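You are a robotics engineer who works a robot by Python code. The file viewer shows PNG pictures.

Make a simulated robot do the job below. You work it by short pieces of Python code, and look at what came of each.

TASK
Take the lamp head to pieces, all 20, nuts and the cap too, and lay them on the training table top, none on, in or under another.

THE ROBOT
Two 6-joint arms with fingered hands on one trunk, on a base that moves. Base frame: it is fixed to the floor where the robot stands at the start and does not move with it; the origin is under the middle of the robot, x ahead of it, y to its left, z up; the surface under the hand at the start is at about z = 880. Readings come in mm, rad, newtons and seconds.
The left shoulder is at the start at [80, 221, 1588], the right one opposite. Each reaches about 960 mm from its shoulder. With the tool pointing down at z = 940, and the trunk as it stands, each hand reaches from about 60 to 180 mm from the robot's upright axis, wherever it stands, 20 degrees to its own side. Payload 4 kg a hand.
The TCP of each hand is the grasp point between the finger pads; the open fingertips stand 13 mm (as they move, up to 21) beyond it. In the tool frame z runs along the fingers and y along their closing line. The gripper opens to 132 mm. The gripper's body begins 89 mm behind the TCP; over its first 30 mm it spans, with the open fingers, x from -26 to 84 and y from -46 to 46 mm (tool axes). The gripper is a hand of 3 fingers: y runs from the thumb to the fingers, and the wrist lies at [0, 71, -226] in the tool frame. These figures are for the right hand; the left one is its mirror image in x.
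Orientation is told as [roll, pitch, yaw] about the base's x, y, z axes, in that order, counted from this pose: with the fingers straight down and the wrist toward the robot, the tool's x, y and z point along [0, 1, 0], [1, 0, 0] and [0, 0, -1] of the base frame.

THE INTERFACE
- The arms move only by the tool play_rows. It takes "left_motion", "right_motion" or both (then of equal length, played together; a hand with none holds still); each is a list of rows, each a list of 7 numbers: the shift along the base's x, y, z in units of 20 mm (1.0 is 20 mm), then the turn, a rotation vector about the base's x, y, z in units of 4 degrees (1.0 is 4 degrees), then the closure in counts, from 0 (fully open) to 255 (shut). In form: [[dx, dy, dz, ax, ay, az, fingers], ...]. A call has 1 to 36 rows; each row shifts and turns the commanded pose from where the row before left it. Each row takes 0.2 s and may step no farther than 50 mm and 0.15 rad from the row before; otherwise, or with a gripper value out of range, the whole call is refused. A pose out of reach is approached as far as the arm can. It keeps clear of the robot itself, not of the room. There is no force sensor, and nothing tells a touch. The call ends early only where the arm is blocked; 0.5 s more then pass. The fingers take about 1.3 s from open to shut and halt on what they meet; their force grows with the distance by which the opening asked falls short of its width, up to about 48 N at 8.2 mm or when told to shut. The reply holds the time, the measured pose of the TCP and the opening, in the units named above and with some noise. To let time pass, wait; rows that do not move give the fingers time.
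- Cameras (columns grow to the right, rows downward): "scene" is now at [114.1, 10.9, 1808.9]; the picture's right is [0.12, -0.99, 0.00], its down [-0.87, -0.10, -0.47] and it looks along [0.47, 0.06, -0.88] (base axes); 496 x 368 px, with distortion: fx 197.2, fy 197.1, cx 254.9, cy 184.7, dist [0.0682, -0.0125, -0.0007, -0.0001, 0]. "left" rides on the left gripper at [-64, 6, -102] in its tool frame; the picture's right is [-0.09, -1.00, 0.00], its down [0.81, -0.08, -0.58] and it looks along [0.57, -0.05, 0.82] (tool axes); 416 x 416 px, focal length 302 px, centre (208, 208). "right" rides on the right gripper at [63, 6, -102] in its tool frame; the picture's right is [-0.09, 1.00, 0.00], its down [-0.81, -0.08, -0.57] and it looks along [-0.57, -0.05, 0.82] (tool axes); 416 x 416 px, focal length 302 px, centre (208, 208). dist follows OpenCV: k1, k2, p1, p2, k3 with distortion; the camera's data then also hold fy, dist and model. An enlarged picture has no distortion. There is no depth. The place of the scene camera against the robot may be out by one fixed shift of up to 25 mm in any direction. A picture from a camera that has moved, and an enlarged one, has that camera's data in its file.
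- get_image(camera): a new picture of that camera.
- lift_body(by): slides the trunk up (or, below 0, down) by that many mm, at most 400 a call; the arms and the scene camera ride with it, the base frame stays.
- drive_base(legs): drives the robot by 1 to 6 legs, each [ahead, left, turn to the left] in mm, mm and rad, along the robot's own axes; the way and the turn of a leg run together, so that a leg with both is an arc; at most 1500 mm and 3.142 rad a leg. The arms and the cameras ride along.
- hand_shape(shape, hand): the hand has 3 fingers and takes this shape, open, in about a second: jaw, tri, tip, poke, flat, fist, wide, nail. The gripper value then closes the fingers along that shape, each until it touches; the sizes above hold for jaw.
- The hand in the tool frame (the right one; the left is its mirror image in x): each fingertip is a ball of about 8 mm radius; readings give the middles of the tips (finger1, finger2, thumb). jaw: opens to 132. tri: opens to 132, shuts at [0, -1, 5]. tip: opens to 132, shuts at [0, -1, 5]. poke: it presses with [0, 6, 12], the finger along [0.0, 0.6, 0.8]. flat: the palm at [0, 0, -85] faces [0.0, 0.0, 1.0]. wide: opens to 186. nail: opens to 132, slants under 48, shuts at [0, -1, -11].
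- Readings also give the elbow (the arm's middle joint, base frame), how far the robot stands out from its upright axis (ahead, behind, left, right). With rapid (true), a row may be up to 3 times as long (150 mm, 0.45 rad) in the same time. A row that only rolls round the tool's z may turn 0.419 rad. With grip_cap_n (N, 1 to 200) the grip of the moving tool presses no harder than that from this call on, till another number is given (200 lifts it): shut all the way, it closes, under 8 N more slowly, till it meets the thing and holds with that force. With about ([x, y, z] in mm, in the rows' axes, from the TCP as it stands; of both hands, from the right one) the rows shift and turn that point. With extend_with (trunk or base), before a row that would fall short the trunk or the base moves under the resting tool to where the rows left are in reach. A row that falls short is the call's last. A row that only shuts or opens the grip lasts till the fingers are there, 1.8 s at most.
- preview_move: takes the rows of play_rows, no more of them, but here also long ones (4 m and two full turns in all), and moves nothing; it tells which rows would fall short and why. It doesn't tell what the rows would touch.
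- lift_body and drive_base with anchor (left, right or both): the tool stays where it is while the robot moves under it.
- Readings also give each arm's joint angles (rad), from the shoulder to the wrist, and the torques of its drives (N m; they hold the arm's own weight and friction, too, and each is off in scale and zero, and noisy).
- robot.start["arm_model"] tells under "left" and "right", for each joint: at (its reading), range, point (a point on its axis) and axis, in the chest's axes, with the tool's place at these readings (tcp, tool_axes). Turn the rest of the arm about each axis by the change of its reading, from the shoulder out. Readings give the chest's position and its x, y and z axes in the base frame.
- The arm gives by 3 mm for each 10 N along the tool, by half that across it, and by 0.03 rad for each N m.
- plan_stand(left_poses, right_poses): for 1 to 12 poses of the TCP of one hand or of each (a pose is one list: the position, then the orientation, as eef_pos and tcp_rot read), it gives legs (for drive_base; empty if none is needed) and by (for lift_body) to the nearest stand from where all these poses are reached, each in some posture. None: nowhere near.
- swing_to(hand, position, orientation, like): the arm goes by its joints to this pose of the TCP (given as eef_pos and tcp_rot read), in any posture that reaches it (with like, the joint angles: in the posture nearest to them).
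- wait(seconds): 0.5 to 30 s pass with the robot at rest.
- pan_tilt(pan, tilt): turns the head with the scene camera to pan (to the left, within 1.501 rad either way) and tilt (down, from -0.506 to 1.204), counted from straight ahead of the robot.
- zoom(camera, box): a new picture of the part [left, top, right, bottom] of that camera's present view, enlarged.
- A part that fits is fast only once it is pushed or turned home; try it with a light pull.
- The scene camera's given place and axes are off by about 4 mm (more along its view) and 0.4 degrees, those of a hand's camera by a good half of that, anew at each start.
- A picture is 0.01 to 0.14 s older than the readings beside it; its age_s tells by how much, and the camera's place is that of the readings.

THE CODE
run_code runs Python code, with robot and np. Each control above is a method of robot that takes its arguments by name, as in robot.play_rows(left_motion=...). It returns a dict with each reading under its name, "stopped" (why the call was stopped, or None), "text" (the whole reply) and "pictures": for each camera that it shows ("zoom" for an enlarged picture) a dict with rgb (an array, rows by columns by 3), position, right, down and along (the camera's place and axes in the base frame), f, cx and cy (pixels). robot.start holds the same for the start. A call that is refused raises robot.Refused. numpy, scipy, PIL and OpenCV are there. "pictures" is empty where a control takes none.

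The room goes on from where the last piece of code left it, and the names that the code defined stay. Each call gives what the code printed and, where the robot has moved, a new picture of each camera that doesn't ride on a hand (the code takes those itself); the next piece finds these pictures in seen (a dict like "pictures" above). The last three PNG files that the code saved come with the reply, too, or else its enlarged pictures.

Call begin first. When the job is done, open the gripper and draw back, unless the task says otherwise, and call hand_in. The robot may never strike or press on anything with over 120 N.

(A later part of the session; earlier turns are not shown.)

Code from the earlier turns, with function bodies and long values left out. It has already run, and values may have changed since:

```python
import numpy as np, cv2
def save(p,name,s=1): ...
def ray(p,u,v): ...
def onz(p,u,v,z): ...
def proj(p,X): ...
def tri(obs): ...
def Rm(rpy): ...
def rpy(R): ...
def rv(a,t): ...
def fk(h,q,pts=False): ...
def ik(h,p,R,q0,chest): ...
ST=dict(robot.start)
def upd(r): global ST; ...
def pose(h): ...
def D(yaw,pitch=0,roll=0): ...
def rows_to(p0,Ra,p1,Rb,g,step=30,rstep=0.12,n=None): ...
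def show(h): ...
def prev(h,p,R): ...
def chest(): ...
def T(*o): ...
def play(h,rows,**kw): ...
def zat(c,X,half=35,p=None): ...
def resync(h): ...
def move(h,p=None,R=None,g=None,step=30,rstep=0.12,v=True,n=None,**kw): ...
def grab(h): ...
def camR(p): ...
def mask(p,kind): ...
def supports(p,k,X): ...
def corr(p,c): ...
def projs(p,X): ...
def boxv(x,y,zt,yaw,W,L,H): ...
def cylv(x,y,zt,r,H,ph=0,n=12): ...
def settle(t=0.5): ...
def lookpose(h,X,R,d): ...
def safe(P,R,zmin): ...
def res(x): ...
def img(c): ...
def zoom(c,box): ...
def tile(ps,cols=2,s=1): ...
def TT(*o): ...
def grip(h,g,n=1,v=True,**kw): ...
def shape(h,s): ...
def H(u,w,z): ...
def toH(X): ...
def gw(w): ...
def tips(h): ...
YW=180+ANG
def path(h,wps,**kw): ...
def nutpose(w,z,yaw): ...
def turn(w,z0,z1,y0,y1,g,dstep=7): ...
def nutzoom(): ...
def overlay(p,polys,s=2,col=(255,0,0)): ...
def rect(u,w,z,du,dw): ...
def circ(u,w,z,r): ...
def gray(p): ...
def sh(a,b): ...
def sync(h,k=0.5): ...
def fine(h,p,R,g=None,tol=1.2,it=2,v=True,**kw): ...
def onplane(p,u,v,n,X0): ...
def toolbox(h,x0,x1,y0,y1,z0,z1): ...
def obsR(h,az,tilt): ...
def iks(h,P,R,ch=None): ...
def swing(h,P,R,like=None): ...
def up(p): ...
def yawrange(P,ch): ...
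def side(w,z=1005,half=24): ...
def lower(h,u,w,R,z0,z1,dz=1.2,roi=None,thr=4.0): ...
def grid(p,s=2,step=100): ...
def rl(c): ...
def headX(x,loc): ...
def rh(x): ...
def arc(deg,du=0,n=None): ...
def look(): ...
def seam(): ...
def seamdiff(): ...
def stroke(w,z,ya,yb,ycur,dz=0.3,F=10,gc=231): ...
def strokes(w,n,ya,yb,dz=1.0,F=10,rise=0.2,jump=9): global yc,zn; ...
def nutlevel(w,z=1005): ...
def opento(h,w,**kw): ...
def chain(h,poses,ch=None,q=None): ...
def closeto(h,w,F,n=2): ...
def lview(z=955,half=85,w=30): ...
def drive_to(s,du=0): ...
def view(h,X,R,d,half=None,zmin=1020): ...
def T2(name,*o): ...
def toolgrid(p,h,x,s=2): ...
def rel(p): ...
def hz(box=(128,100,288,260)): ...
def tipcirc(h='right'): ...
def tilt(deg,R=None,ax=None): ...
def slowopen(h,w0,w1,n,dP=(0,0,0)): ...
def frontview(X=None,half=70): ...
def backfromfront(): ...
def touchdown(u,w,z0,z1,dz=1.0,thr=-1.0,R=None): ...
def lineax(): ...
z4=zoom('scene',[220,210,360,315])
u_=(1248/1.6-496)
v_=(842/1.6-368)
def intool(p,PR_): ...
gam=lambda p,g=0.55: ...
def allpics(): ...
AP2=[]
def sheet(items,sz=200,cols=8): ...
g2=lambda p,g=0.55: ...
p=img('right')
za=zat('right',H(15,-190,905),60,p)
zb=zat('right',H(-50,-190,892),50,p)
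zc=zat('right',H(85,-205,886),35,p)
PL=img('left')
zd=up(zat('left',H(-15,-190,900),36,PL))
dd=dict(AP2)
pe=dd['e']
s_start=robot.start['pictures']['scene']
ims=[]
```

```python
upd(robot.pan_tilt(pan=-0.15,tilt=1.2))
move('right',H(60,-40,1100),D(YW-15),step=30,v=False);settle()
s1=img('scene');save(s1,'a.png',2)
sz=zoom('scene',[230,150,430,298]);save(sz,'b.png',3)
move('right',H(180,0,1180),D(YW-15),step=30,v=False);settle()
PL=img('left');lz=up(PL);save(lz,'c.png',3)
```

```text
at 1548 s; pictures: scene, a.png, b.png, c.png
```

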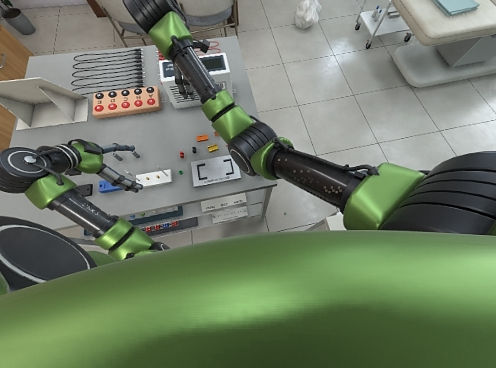

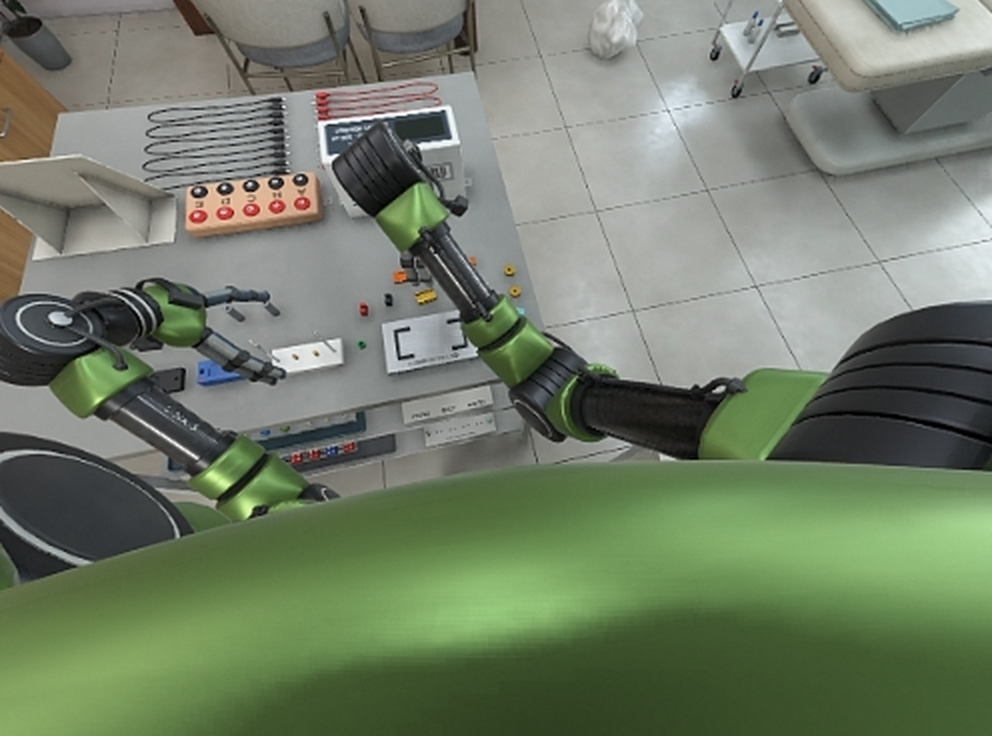

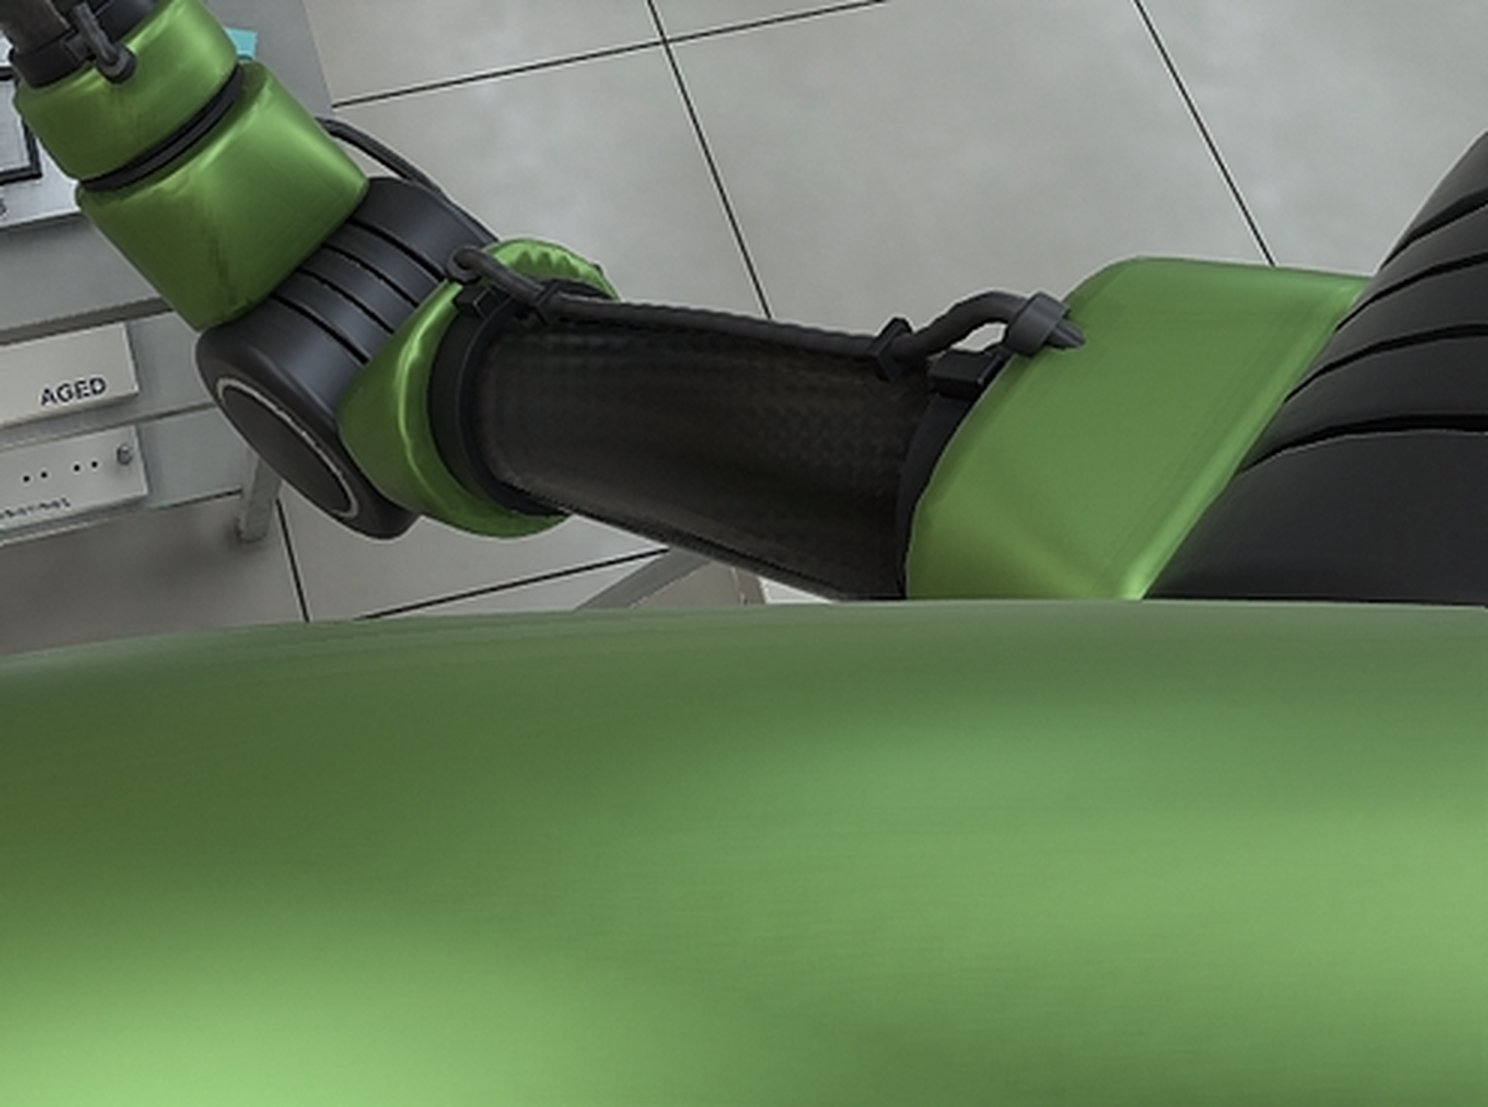

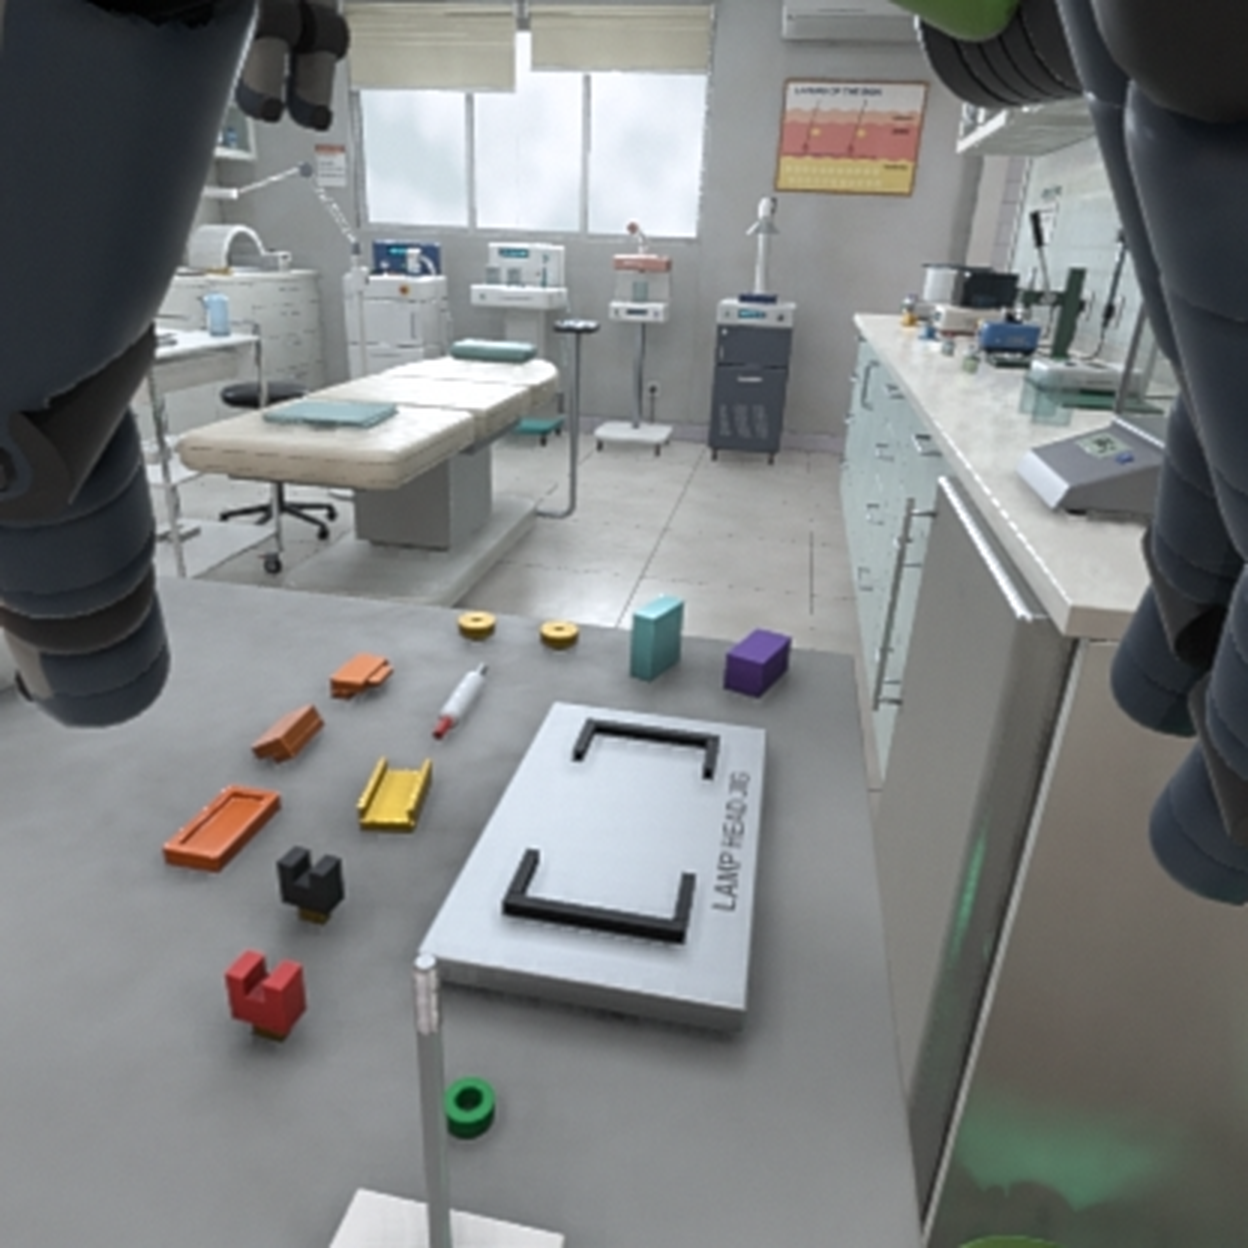

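```python
print('counter corner',tri([(lz,1071/3,604/3),(s_start,999/3,766/3)]))
print('door corner',tri([(lz,1022/3,617/3),(s_start,1027/3,759/3)]))
upd(robot.pan_tilt(pan=0.0,tilt=1.07))
def PR_(x,y,z): return np.array([x,y,z],float)
chain('right',[(PR_(600,-330,1120),D(165)),(PR_(520,-420,1100),D(140))])
move('right',PR_(600,-330,1120),D(165),step=35,v=False);settle()
g1=img('right');s2=img('scene')
move('right',PR_(520,-420,1100),D(140),step=35,v=False);settle()
g2_=img('right')
save(tile([grid(g1),grid(g2_)]),'a.png')
save(s2,'b.png',3)
```

```text
counter corner (array([ 299.35, -316.5 ,  876.47]), [0.4, 0.4])
door corner (array([ 322.41, -372.14,  840.3 ]), [0.5, 0.5])
[   5.07 -432.11 1120.  ] 165 [ 0.23  0.23  0.    2.19 -0.06 -1.72 -3.  ] FAIL 0.137
[ -80.77 -516.55 1100.  ] 140 [ 0.47  0.1   0.    2.29 -0.15 -1.71 -2.99] OK
!! ['right hand out of reach, approached as far as the arm can: row 13 (row 13: joint 6 at its end (1 is at the shoulder); short by 35.0 mm and 0.0 rad)']
STOPPED None
*** off target [24.2 66.7 10.9] [ 0.44 -0.35  0.07] None
at 1554 s; pictures: scene, a.png, b.png
```

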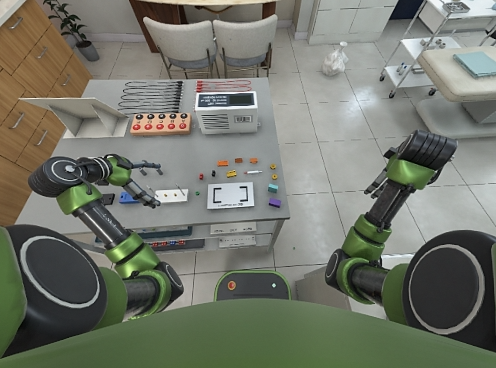

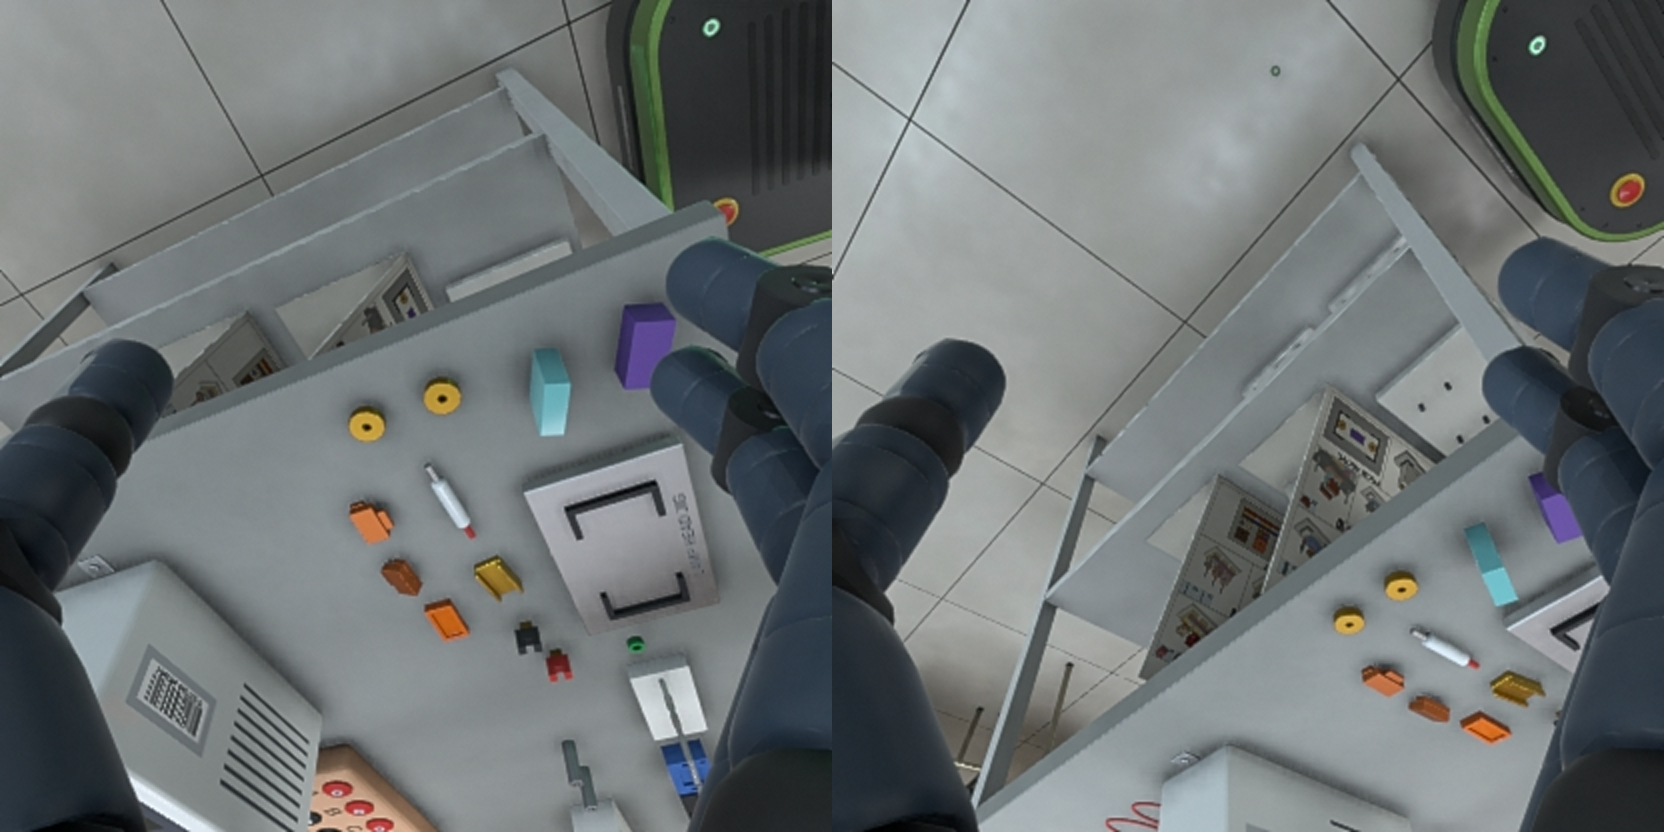

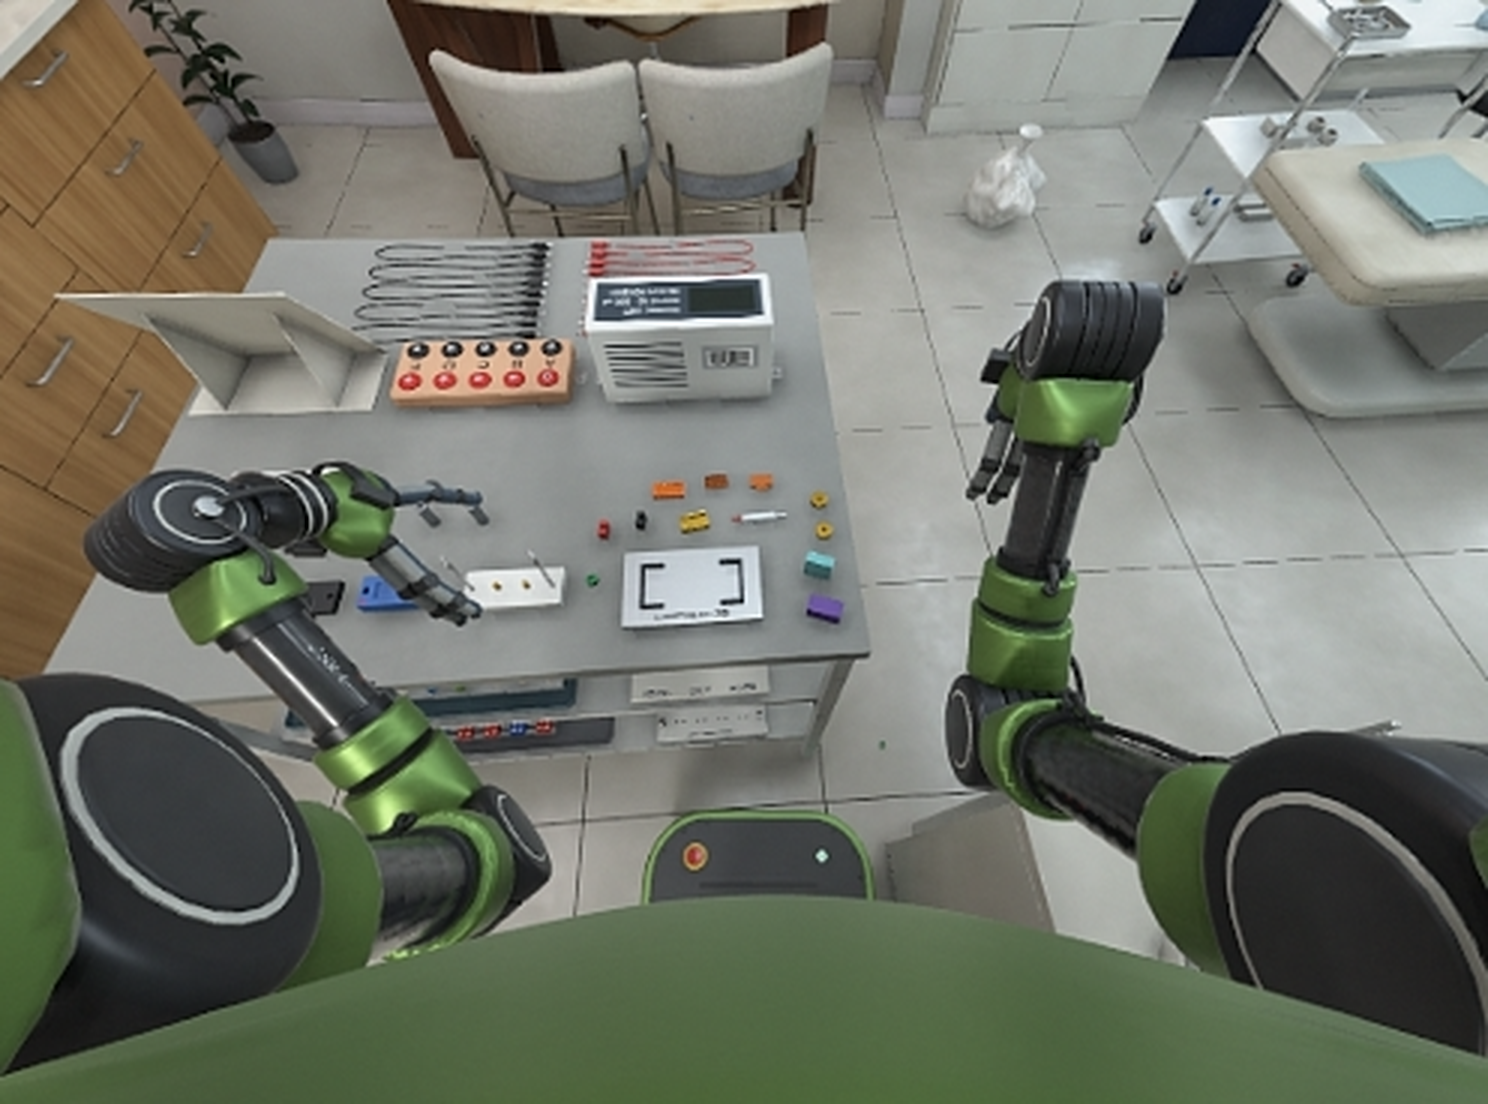

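```python
c1=zoom('right',[215,185,315,285]);c2=zoom('right',[150,230,250,330])
save(tile([up(c1),up(c2)]),'a.png',2)
print(pose('right')[0])
print('card corner',tri([(g1,407/2,255/2),(g2_,(1332-832)/2,385/2)]))
print('card2 corner',tri([(g1,247/2,311/2),(g2_,(1222-832)/2,474/2)]))
print('leg foot',tri([(g1,503/2,73/2),(g2_,(1355-832)/2,147/2)]))
print('seal',tri([(z4,u_,v_),(g2_,(1275.5-832)/2,71/2)]),onz(g2_,(1275.5-832)/2,71/2,8))
print('shelf corner lo',tri([(g1,500/2,88/2),(g2_,(1364-832)/2,175/2)]))
print('shelf corner hi',tri([(g1,545/2,135/2),(g2_,(1408-832)/2,240/2)]))
print('base light',tri([(g1,711/2,27/2),(g2_,(1537-832)/2,45/2)]),'estop',tri([(s2,694/3,856/3),(g2_,(1628-832)/2,190/2)]))
```

```text
[ 519.3 -417.1 1100.5]
card corner (array([704.84, -62.84, 505.28]), [0.1, 0.1])
card2 corner (array([929.4 , -61.87, 502.64]), [2.4, 2.4])
leg foot (array([ 496.13, -137.71,  -10.25]), [0.7, 0.7])
seal (array([ 518.12, -330.54,  -31.64]), [3.0, 3.0]) [ 514.19 -336.09    8.  ]
shelf corner lo (array([ 515.32, -139.27,  149.23]), [5.0, 5.0])
shelf corner hi (array([ 509.43, -131.98,  466.98]), [3.2, 3.2])
base light (array([ 239.14, -133.53,  260.66]), [0.6, 0.6]) estop (array([240.66, 148.12, 244.6 ]), [5.7, 5.7])
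at 1554 s; pictures: a.png
```

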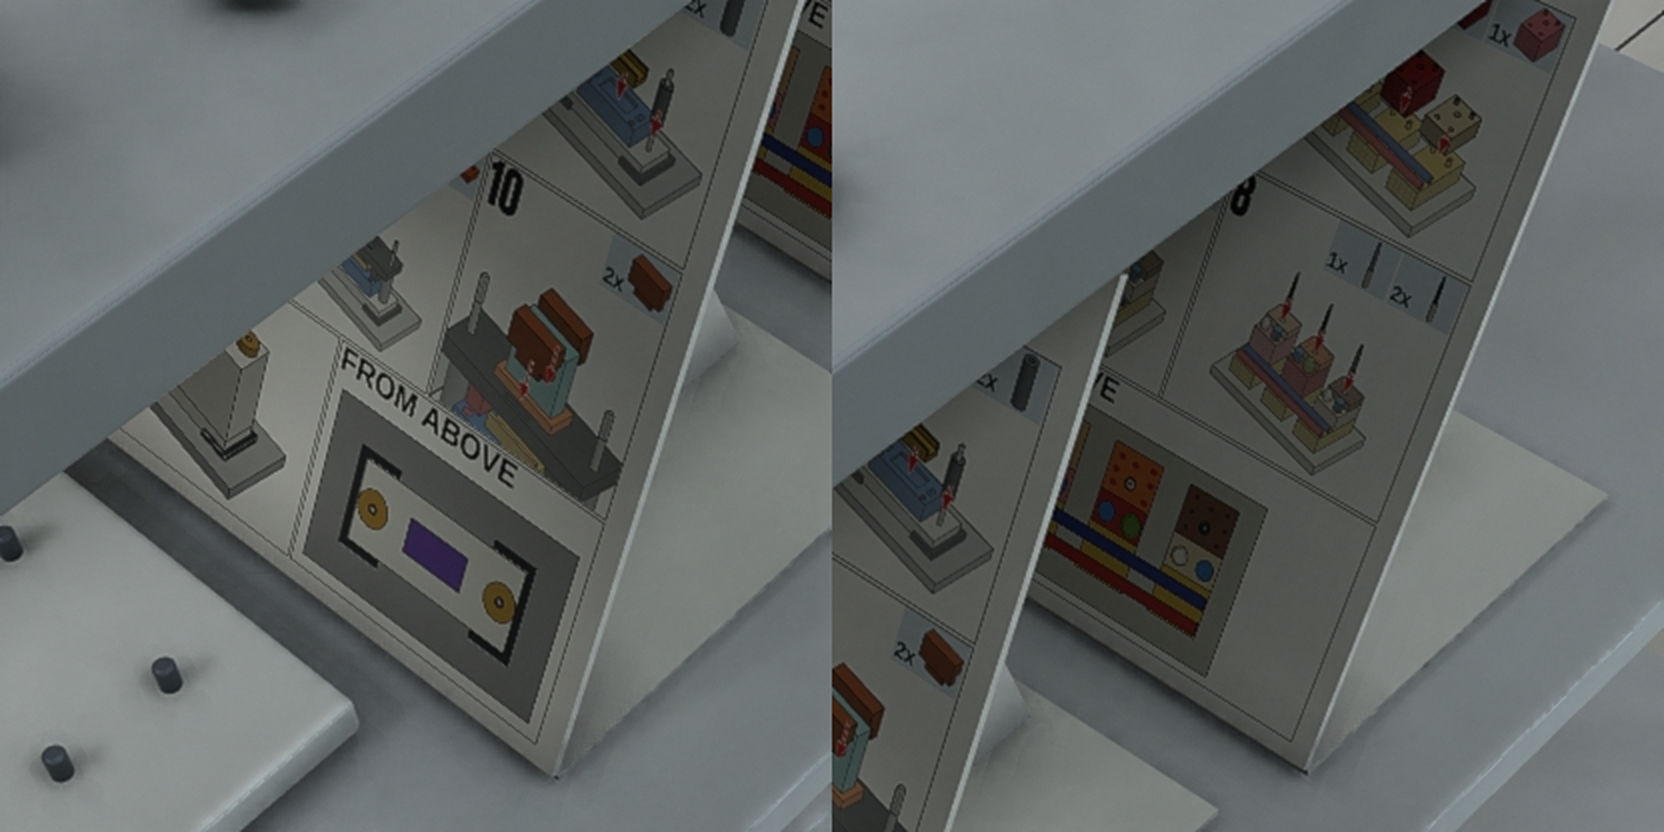

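```python
shape('right','nail')
ims=[]
for w_ in (40,26,16,8):
    opento('right',w_,grip_cap_n=30)
    print(w_,ST['right_fingertips'])
    ims.append(zoom('right',[118,110,298,290]))
save(tile([grid(i) for i in ims]),'a.png')
print(ST['left_joint angles'],pose('left')[0],ST['left_elbow'])
```

```text
open 39.3
40 [[12.1, 27.8, -11.2], [-11.8, 28.4, -10.9], [0.0, -29.8, -11.4]]
open 25.6
26 [[12.3, 21.3, -11.2], [-12.2, 19.6, -11.3], [-0.1, -20.9, -11.8]]
open 14.9
16 [[12.0, 16.3, -10.5], [-11.9, 16.0, -11.3], [0.0, -16.2, -12.3]]
open 7.7
8 [[12.0, 10.0, -11.3], [-12.8, 9.8, -11.6], [-0.2, -9.5, -14.4]]
[0.709, 0.005, 0.0, 2.234, -2.391, 1.7, -0.012] [ 513.5  331.2 1082.8] [199.5, 244.7, 1089.4]
at 1561 s; pictures: scene, a.png
```

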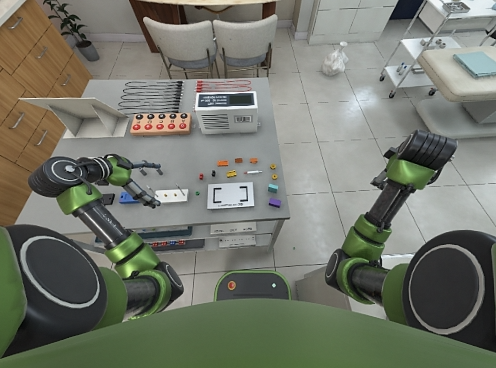

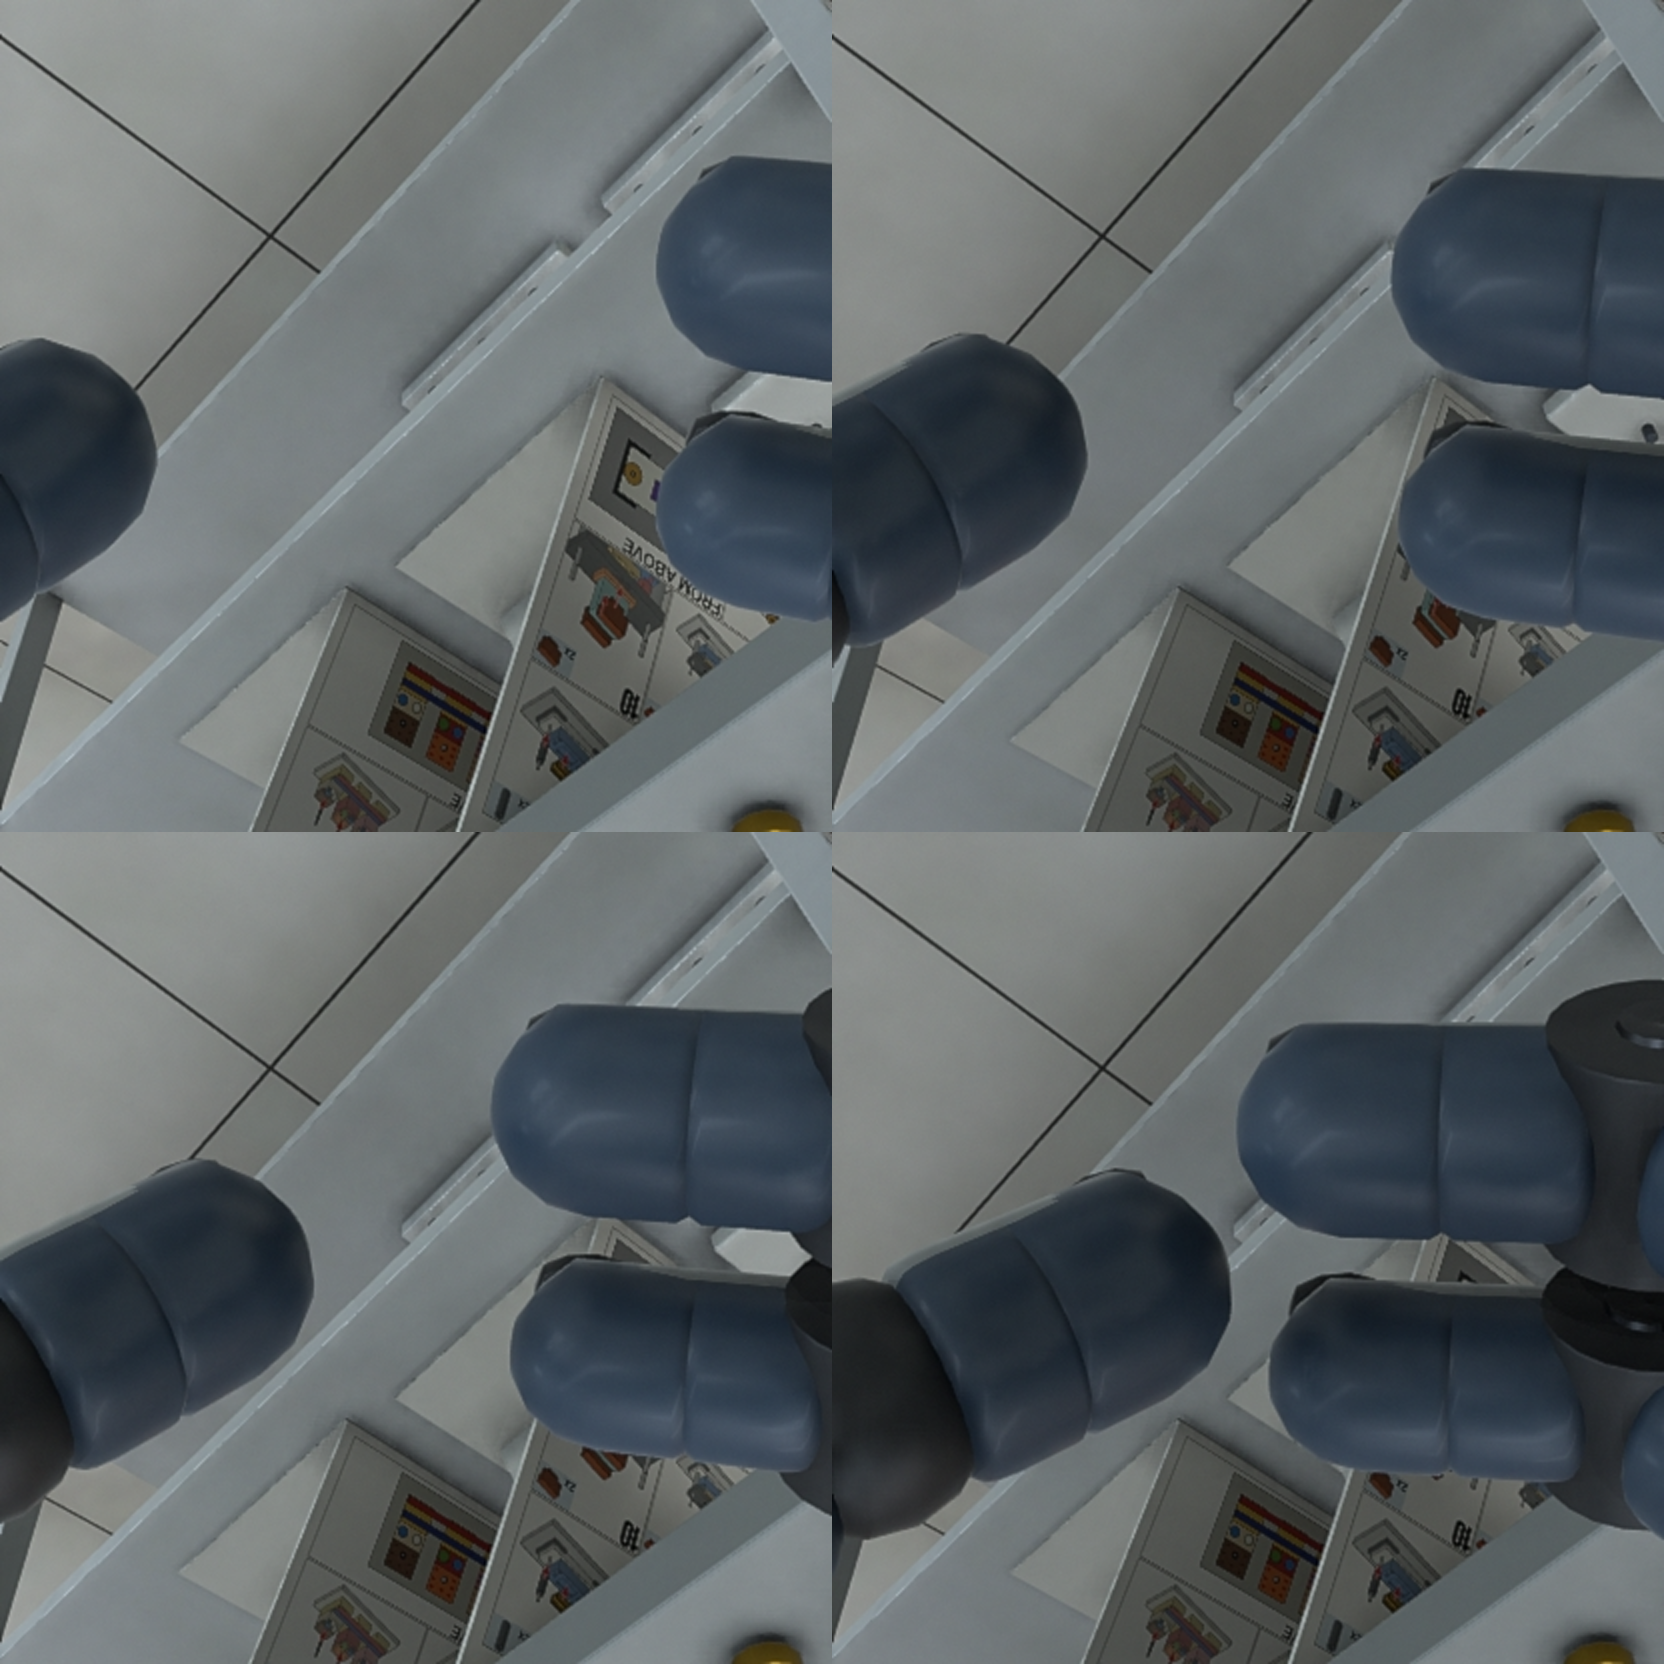

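```python
move('right',H(30,-200,1110),D(160),step=40,v=False)
fine('right',H(0,60,1135),D(YW),step=40)
PL=img('left');print(toH(np.array(PL['position'])))
ims=[]
for sh_ in ('nail','jaw','tip','tri'):
    shape('right',sh_)
    opento('right',10,grip_cap_n=30);settle()
    print(sh_,ST['right_fingertips'])
    T_=tips('right');zz=up(zat('left',T_.mean(0),34,PL))
    ims.append(grid(zz))
save(tile(ims),'a.png')
```

```text
right fine H [   1.05   60.37 1136.7 ] err [1.02 0.43 1.7 ] [ 0.18 -0.1   0.26] q [-0.87  0.51  0.    1.8  -0.48 -1.76 -2.58]
[ -55.1   340.86 1136.5 ]
open 10.5
nail [[11.5, 13.1, -10.7], [-11.7, 12.8, -11.5], [0.6, -13.8, -12.0]]
open 9.9
jaw [[11.8, 13.2, 4.9], [-12.0, 13.1, 4.6], [-0.1, -14.4, 4.1]]
open 9.5
tip [[12.0, 13.0, 4.7], [-12.6, 11.9, 4.8], [0.1, -13.1, 4.6]]
open 9.5
tri [[12.4, 12.6, 5.3], [-11.4, 13.3, 4.7], [-0.1, -15.1, 4.9]]
at 1586 s; pictures: scene, a.png
```

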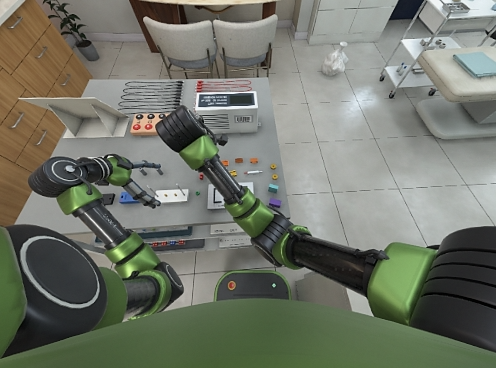

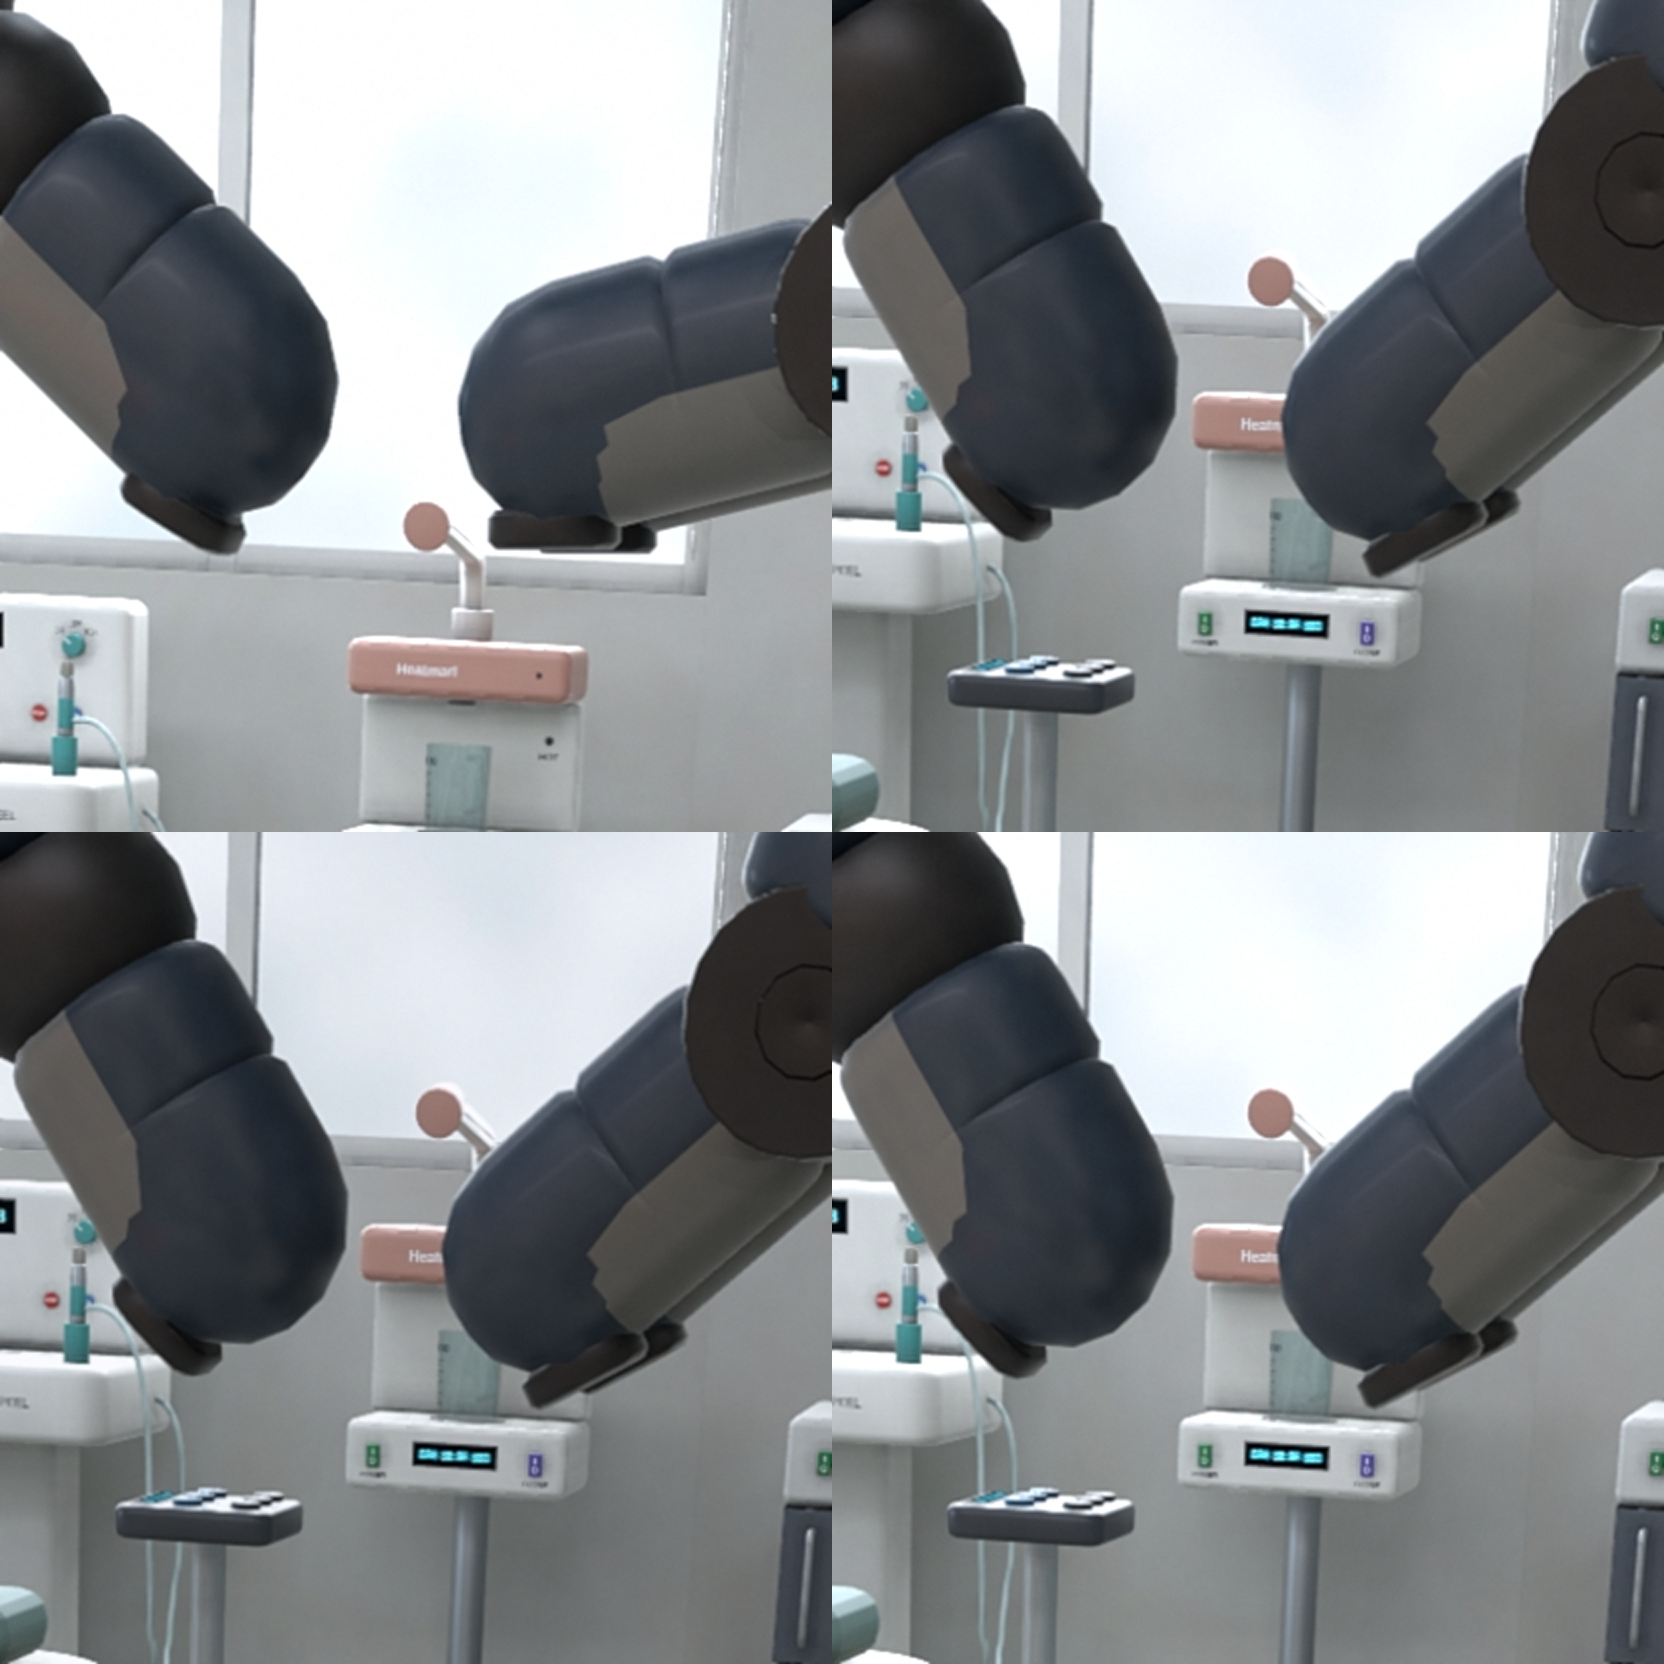

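```python
shape('right','jaw');opento('right',30,grip_cap_n=30)
SEAL=np.array([514.,-332.,0])
print('counter H',toH(np.array([299.35,-316.5,876.])),'door',toH(np.array([322.4,-372.,840])),'leg',toH(np.array([496.,-138,0])),'seal',toH(SEAL))
def d2(P,umin=-1e4,umax=1e4,wmin=-1e4,wmax=1e4):
    u,w,_=toH(P);return np.hypot(max(umin-u,0,u-umax),max(wmin-w,0,w-wmax))
def clear2(h,q,ch):
    Pp=[p+ch for p in fk(h,q,True)];t,R_=fk(h,q);t=t+ch
    cam=t+R_@np.array([70 if h=='right' else -70,6,-102]);palm=t+R_@np.array([0,0,-110])
    segs=[(Pp[1],Pp[1],90,'sh'),(Pp[1],Pp[3],55,'up'),(Pp[3],Pp[3],75,'el'),(Pp[3],Pp[5],52,'fo'),(Pp[5],Pp[5],65,'wr'),(Pp[5],palm,50,'ha'),(cam,cam,20,'cam'),(palm,t,35,'fi')]
    out={}
    for a,b,r_,nm in segs:
        pts_=[a+(b-a)*s for s in np.linspace(0,1,12)]
        out[nm]=(round(min(d2(p,umin=-114,wmin=-252) for p in pts_)-r_),round(min(min(d2(p,umax=-294,wmax=-398),d2(p,umax=-272,wmax=-415)) for p in pts_)-r_))
    return out,Pp
for X,Y in[(205,50),(185,40),(205,70)]:
  for zc_ in(770,830):
    ch_=np.array([X,Y,zc_],float)
    for yw,q0 in[(120,[0.6,0,0,0.6,-0.5,-0.5,-2.5]),(90,[0.6,0,0,0.6,-1.0,-0.5,-1.5]),(55,[0.6,0,0,0.6,-0.7,-1,-1.2]),(0,[0.6,0,0,0.6,0,-1.2,0]),(-36,[0.6,0,0,0.6,0,-1.2,0])]:
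        q,e_=ik('right',SEAL+[0,0,14],D(yw),q0,ch_)
        c_,Pp=clear2('right',q,ch_)
        print(X,Y,zc_,yw,q,'OK' if e_<1e-3 else 'FAIL',min(v[0] for v in c_.values()),min(v[1] for v in c_.values()),'elbow',Pp[3].round())
```

```text
open 27.9
counter H [-294.   -398.51  876.  ] door [-274.72 -455.42  840.  ] leg [ -85.84 -233.58    0.  ] seal [ -80.87 -428.35    0.  ]
205 50 770 120 [ 0.46 -0.32  0.    1.51 -0.61 -0.67 -2.18] OK 44 55 elbow [ 207. -135.  402.]
205 50 770 90 [ 0.37 -0.25  0.    1.45 -0.76 -1.06 -1.6 ] OK 28 55 elbow [ 228. -152.  397.]
205 50 770 55 [ 0.36 -0.14  0.    1.36 -0.68 -1.46 -1.15] OK 27 55 elbow [ 266. -167.  394.]
205 50 770 0 [ 0.49 -0.    0.    1.21 -0.32 -1.84 -0.47] OK 49 52 elbow [ 313. -189.  395.]
205 50 770 -36 [ 0.61  0.03  0.    1.18  0.01 -1.91  0.02] OK 67 44 elbow [ 319. -199.  397.]
205 50 830 120 [ 0.46 -0.22  0.    1.22 -0.79 -0.53 -1.96] OK 45 55 elbow [ 239. -151.  456.]
205 50 830 90 [ 0.37 -0.15  0.    1.16 -0.85 -0.92 -1.43] OK 28 55 elbow [ 262. -165.  454.]
205 50 830 55 [ 0.36 -0.04  0.    1.04 -0.71 -1.3  -1.02] OK 27 55 elbow [ 302. -180.  454.]
205 50 830 0 [ 0.49  0.12  0.    0.86 -0.31 -1.61 -0.4 ] OK 48 43 elbow [ 353. -210.  463.]
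205 50 830 -36 [ 0.61  0.15  0.    0.81  0.01 -1.66  0.02] OK 55 32 elbow [ 358. -226.  466.]
185 40 770 120 [ 0.39 -0.29  0.    1.48 -0.64 -0.72 -2.09] OK 48 46 elbow [ 196. -156.  400.]
185 40 770 90 [ 0.3  -0.21  0.    1.42 -0.76 -1.11 -1.56] OK 34 46 elbow [ 221. -170.  395.]
185 40 770 55 [ 0.3  -0.1   0.    1.31 -0.66 -1.49 -1.11] OK 33 46 elbow [ 261. -182.  393.]
185 40 770 0 [ 0.43  0.04  0.    1.17 -0.29 -1.85 -0.42] OK 58 38 elbow [ 307. -204.  397.]
185 40 770 -36 [ 0.55  0.06  0.    1.14  0.05 -1.9   0.08] OK 78 28 elbow [ 311. -213.  398.]
185 40 830 120 [ 0.39 -0.19  0.    1.19 -0.81 -0.58 -1.88] OK 48 46 elbow [ 230. -170.  455.]
185 40 830 90 [ 0.3  -0.11  0.    1.12 -0.84 -0.97 -1.39] OK 33 46 elbow [ 256. -181.  453.]
185 40 830 55 [ 0.3   0.01  0.    0.99 -0.69 -1.32 -0.98] OK 33 46 elbow [ 299. -194.  456.]
185 40 830 0 [ 0.43  0.17  0.    0.79 -0.28 -1.61 -0.35] OK 58 30 elbow [ 350. -224.  467.]
185 40 830 -36 [ 0.55  0.19  0.    0.75  0.05 -1.64  0.06] OK 67 19 elbow [ 353. -240.  470.]
205 70 770 120 [ 0.54 -0.3   0.    1.49 -0.56 -0.64 -2.28] OK 40 75 elbow [ 218. -114.  400.]
205 70 770 90 [ 0.44 -0.23  0.    1.44 -0.76 -1.02 -1.66] OK 22 75 elbow [ 236. -131.  396.]
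205 70 770 55 [ 0.42 -0.12  0.    1.34 -0.69 -1.42 -1.2 ] OK 20 75 elbow [ 273. -149.  393.]
205 70 770 0 [ 0.54  0.03  0.    1.18 -0.35 -1.82 -0.51] OK 39 66 elbow [ 321. -176.  396.]
205 70 770 -36 [ 0.65  0.06  0.    1.14 -0.02 -1.9  -0.02] OK 58 56 elbow [ 328. -189.  398.]
205 70 830 120 [ 0.54 -0.2   0.    1.2  -0.74 -0.48 -2.06] OK 40 75 elbow [ 248. -133.  455.]
205 70 830 90 [ 0.44 -0.13  0.    1.14 -0.86 -0.88 -1.48] OK 23 75 elbow [ 270. -147.  453.]
205 70 830 55 [ 0.42 -0.02  0.    1.02 -0.73 -1.26 -1.06] OK 19 75 elbow [ 309. -165.  455.]
205 70 830 0 [ 0.54  0.15  0.    0.81 -0.34 -1.59 -0.43] OK 39 56 elbow [ 361. -200.  466.]
205 70 830 -36 [ 0.65  0.2   0.    0.75 -0.02 -1.65 -0.02] OK 43 44 elbow [ 368. -219.  470.]
at 1589 s; pictures: scene
```

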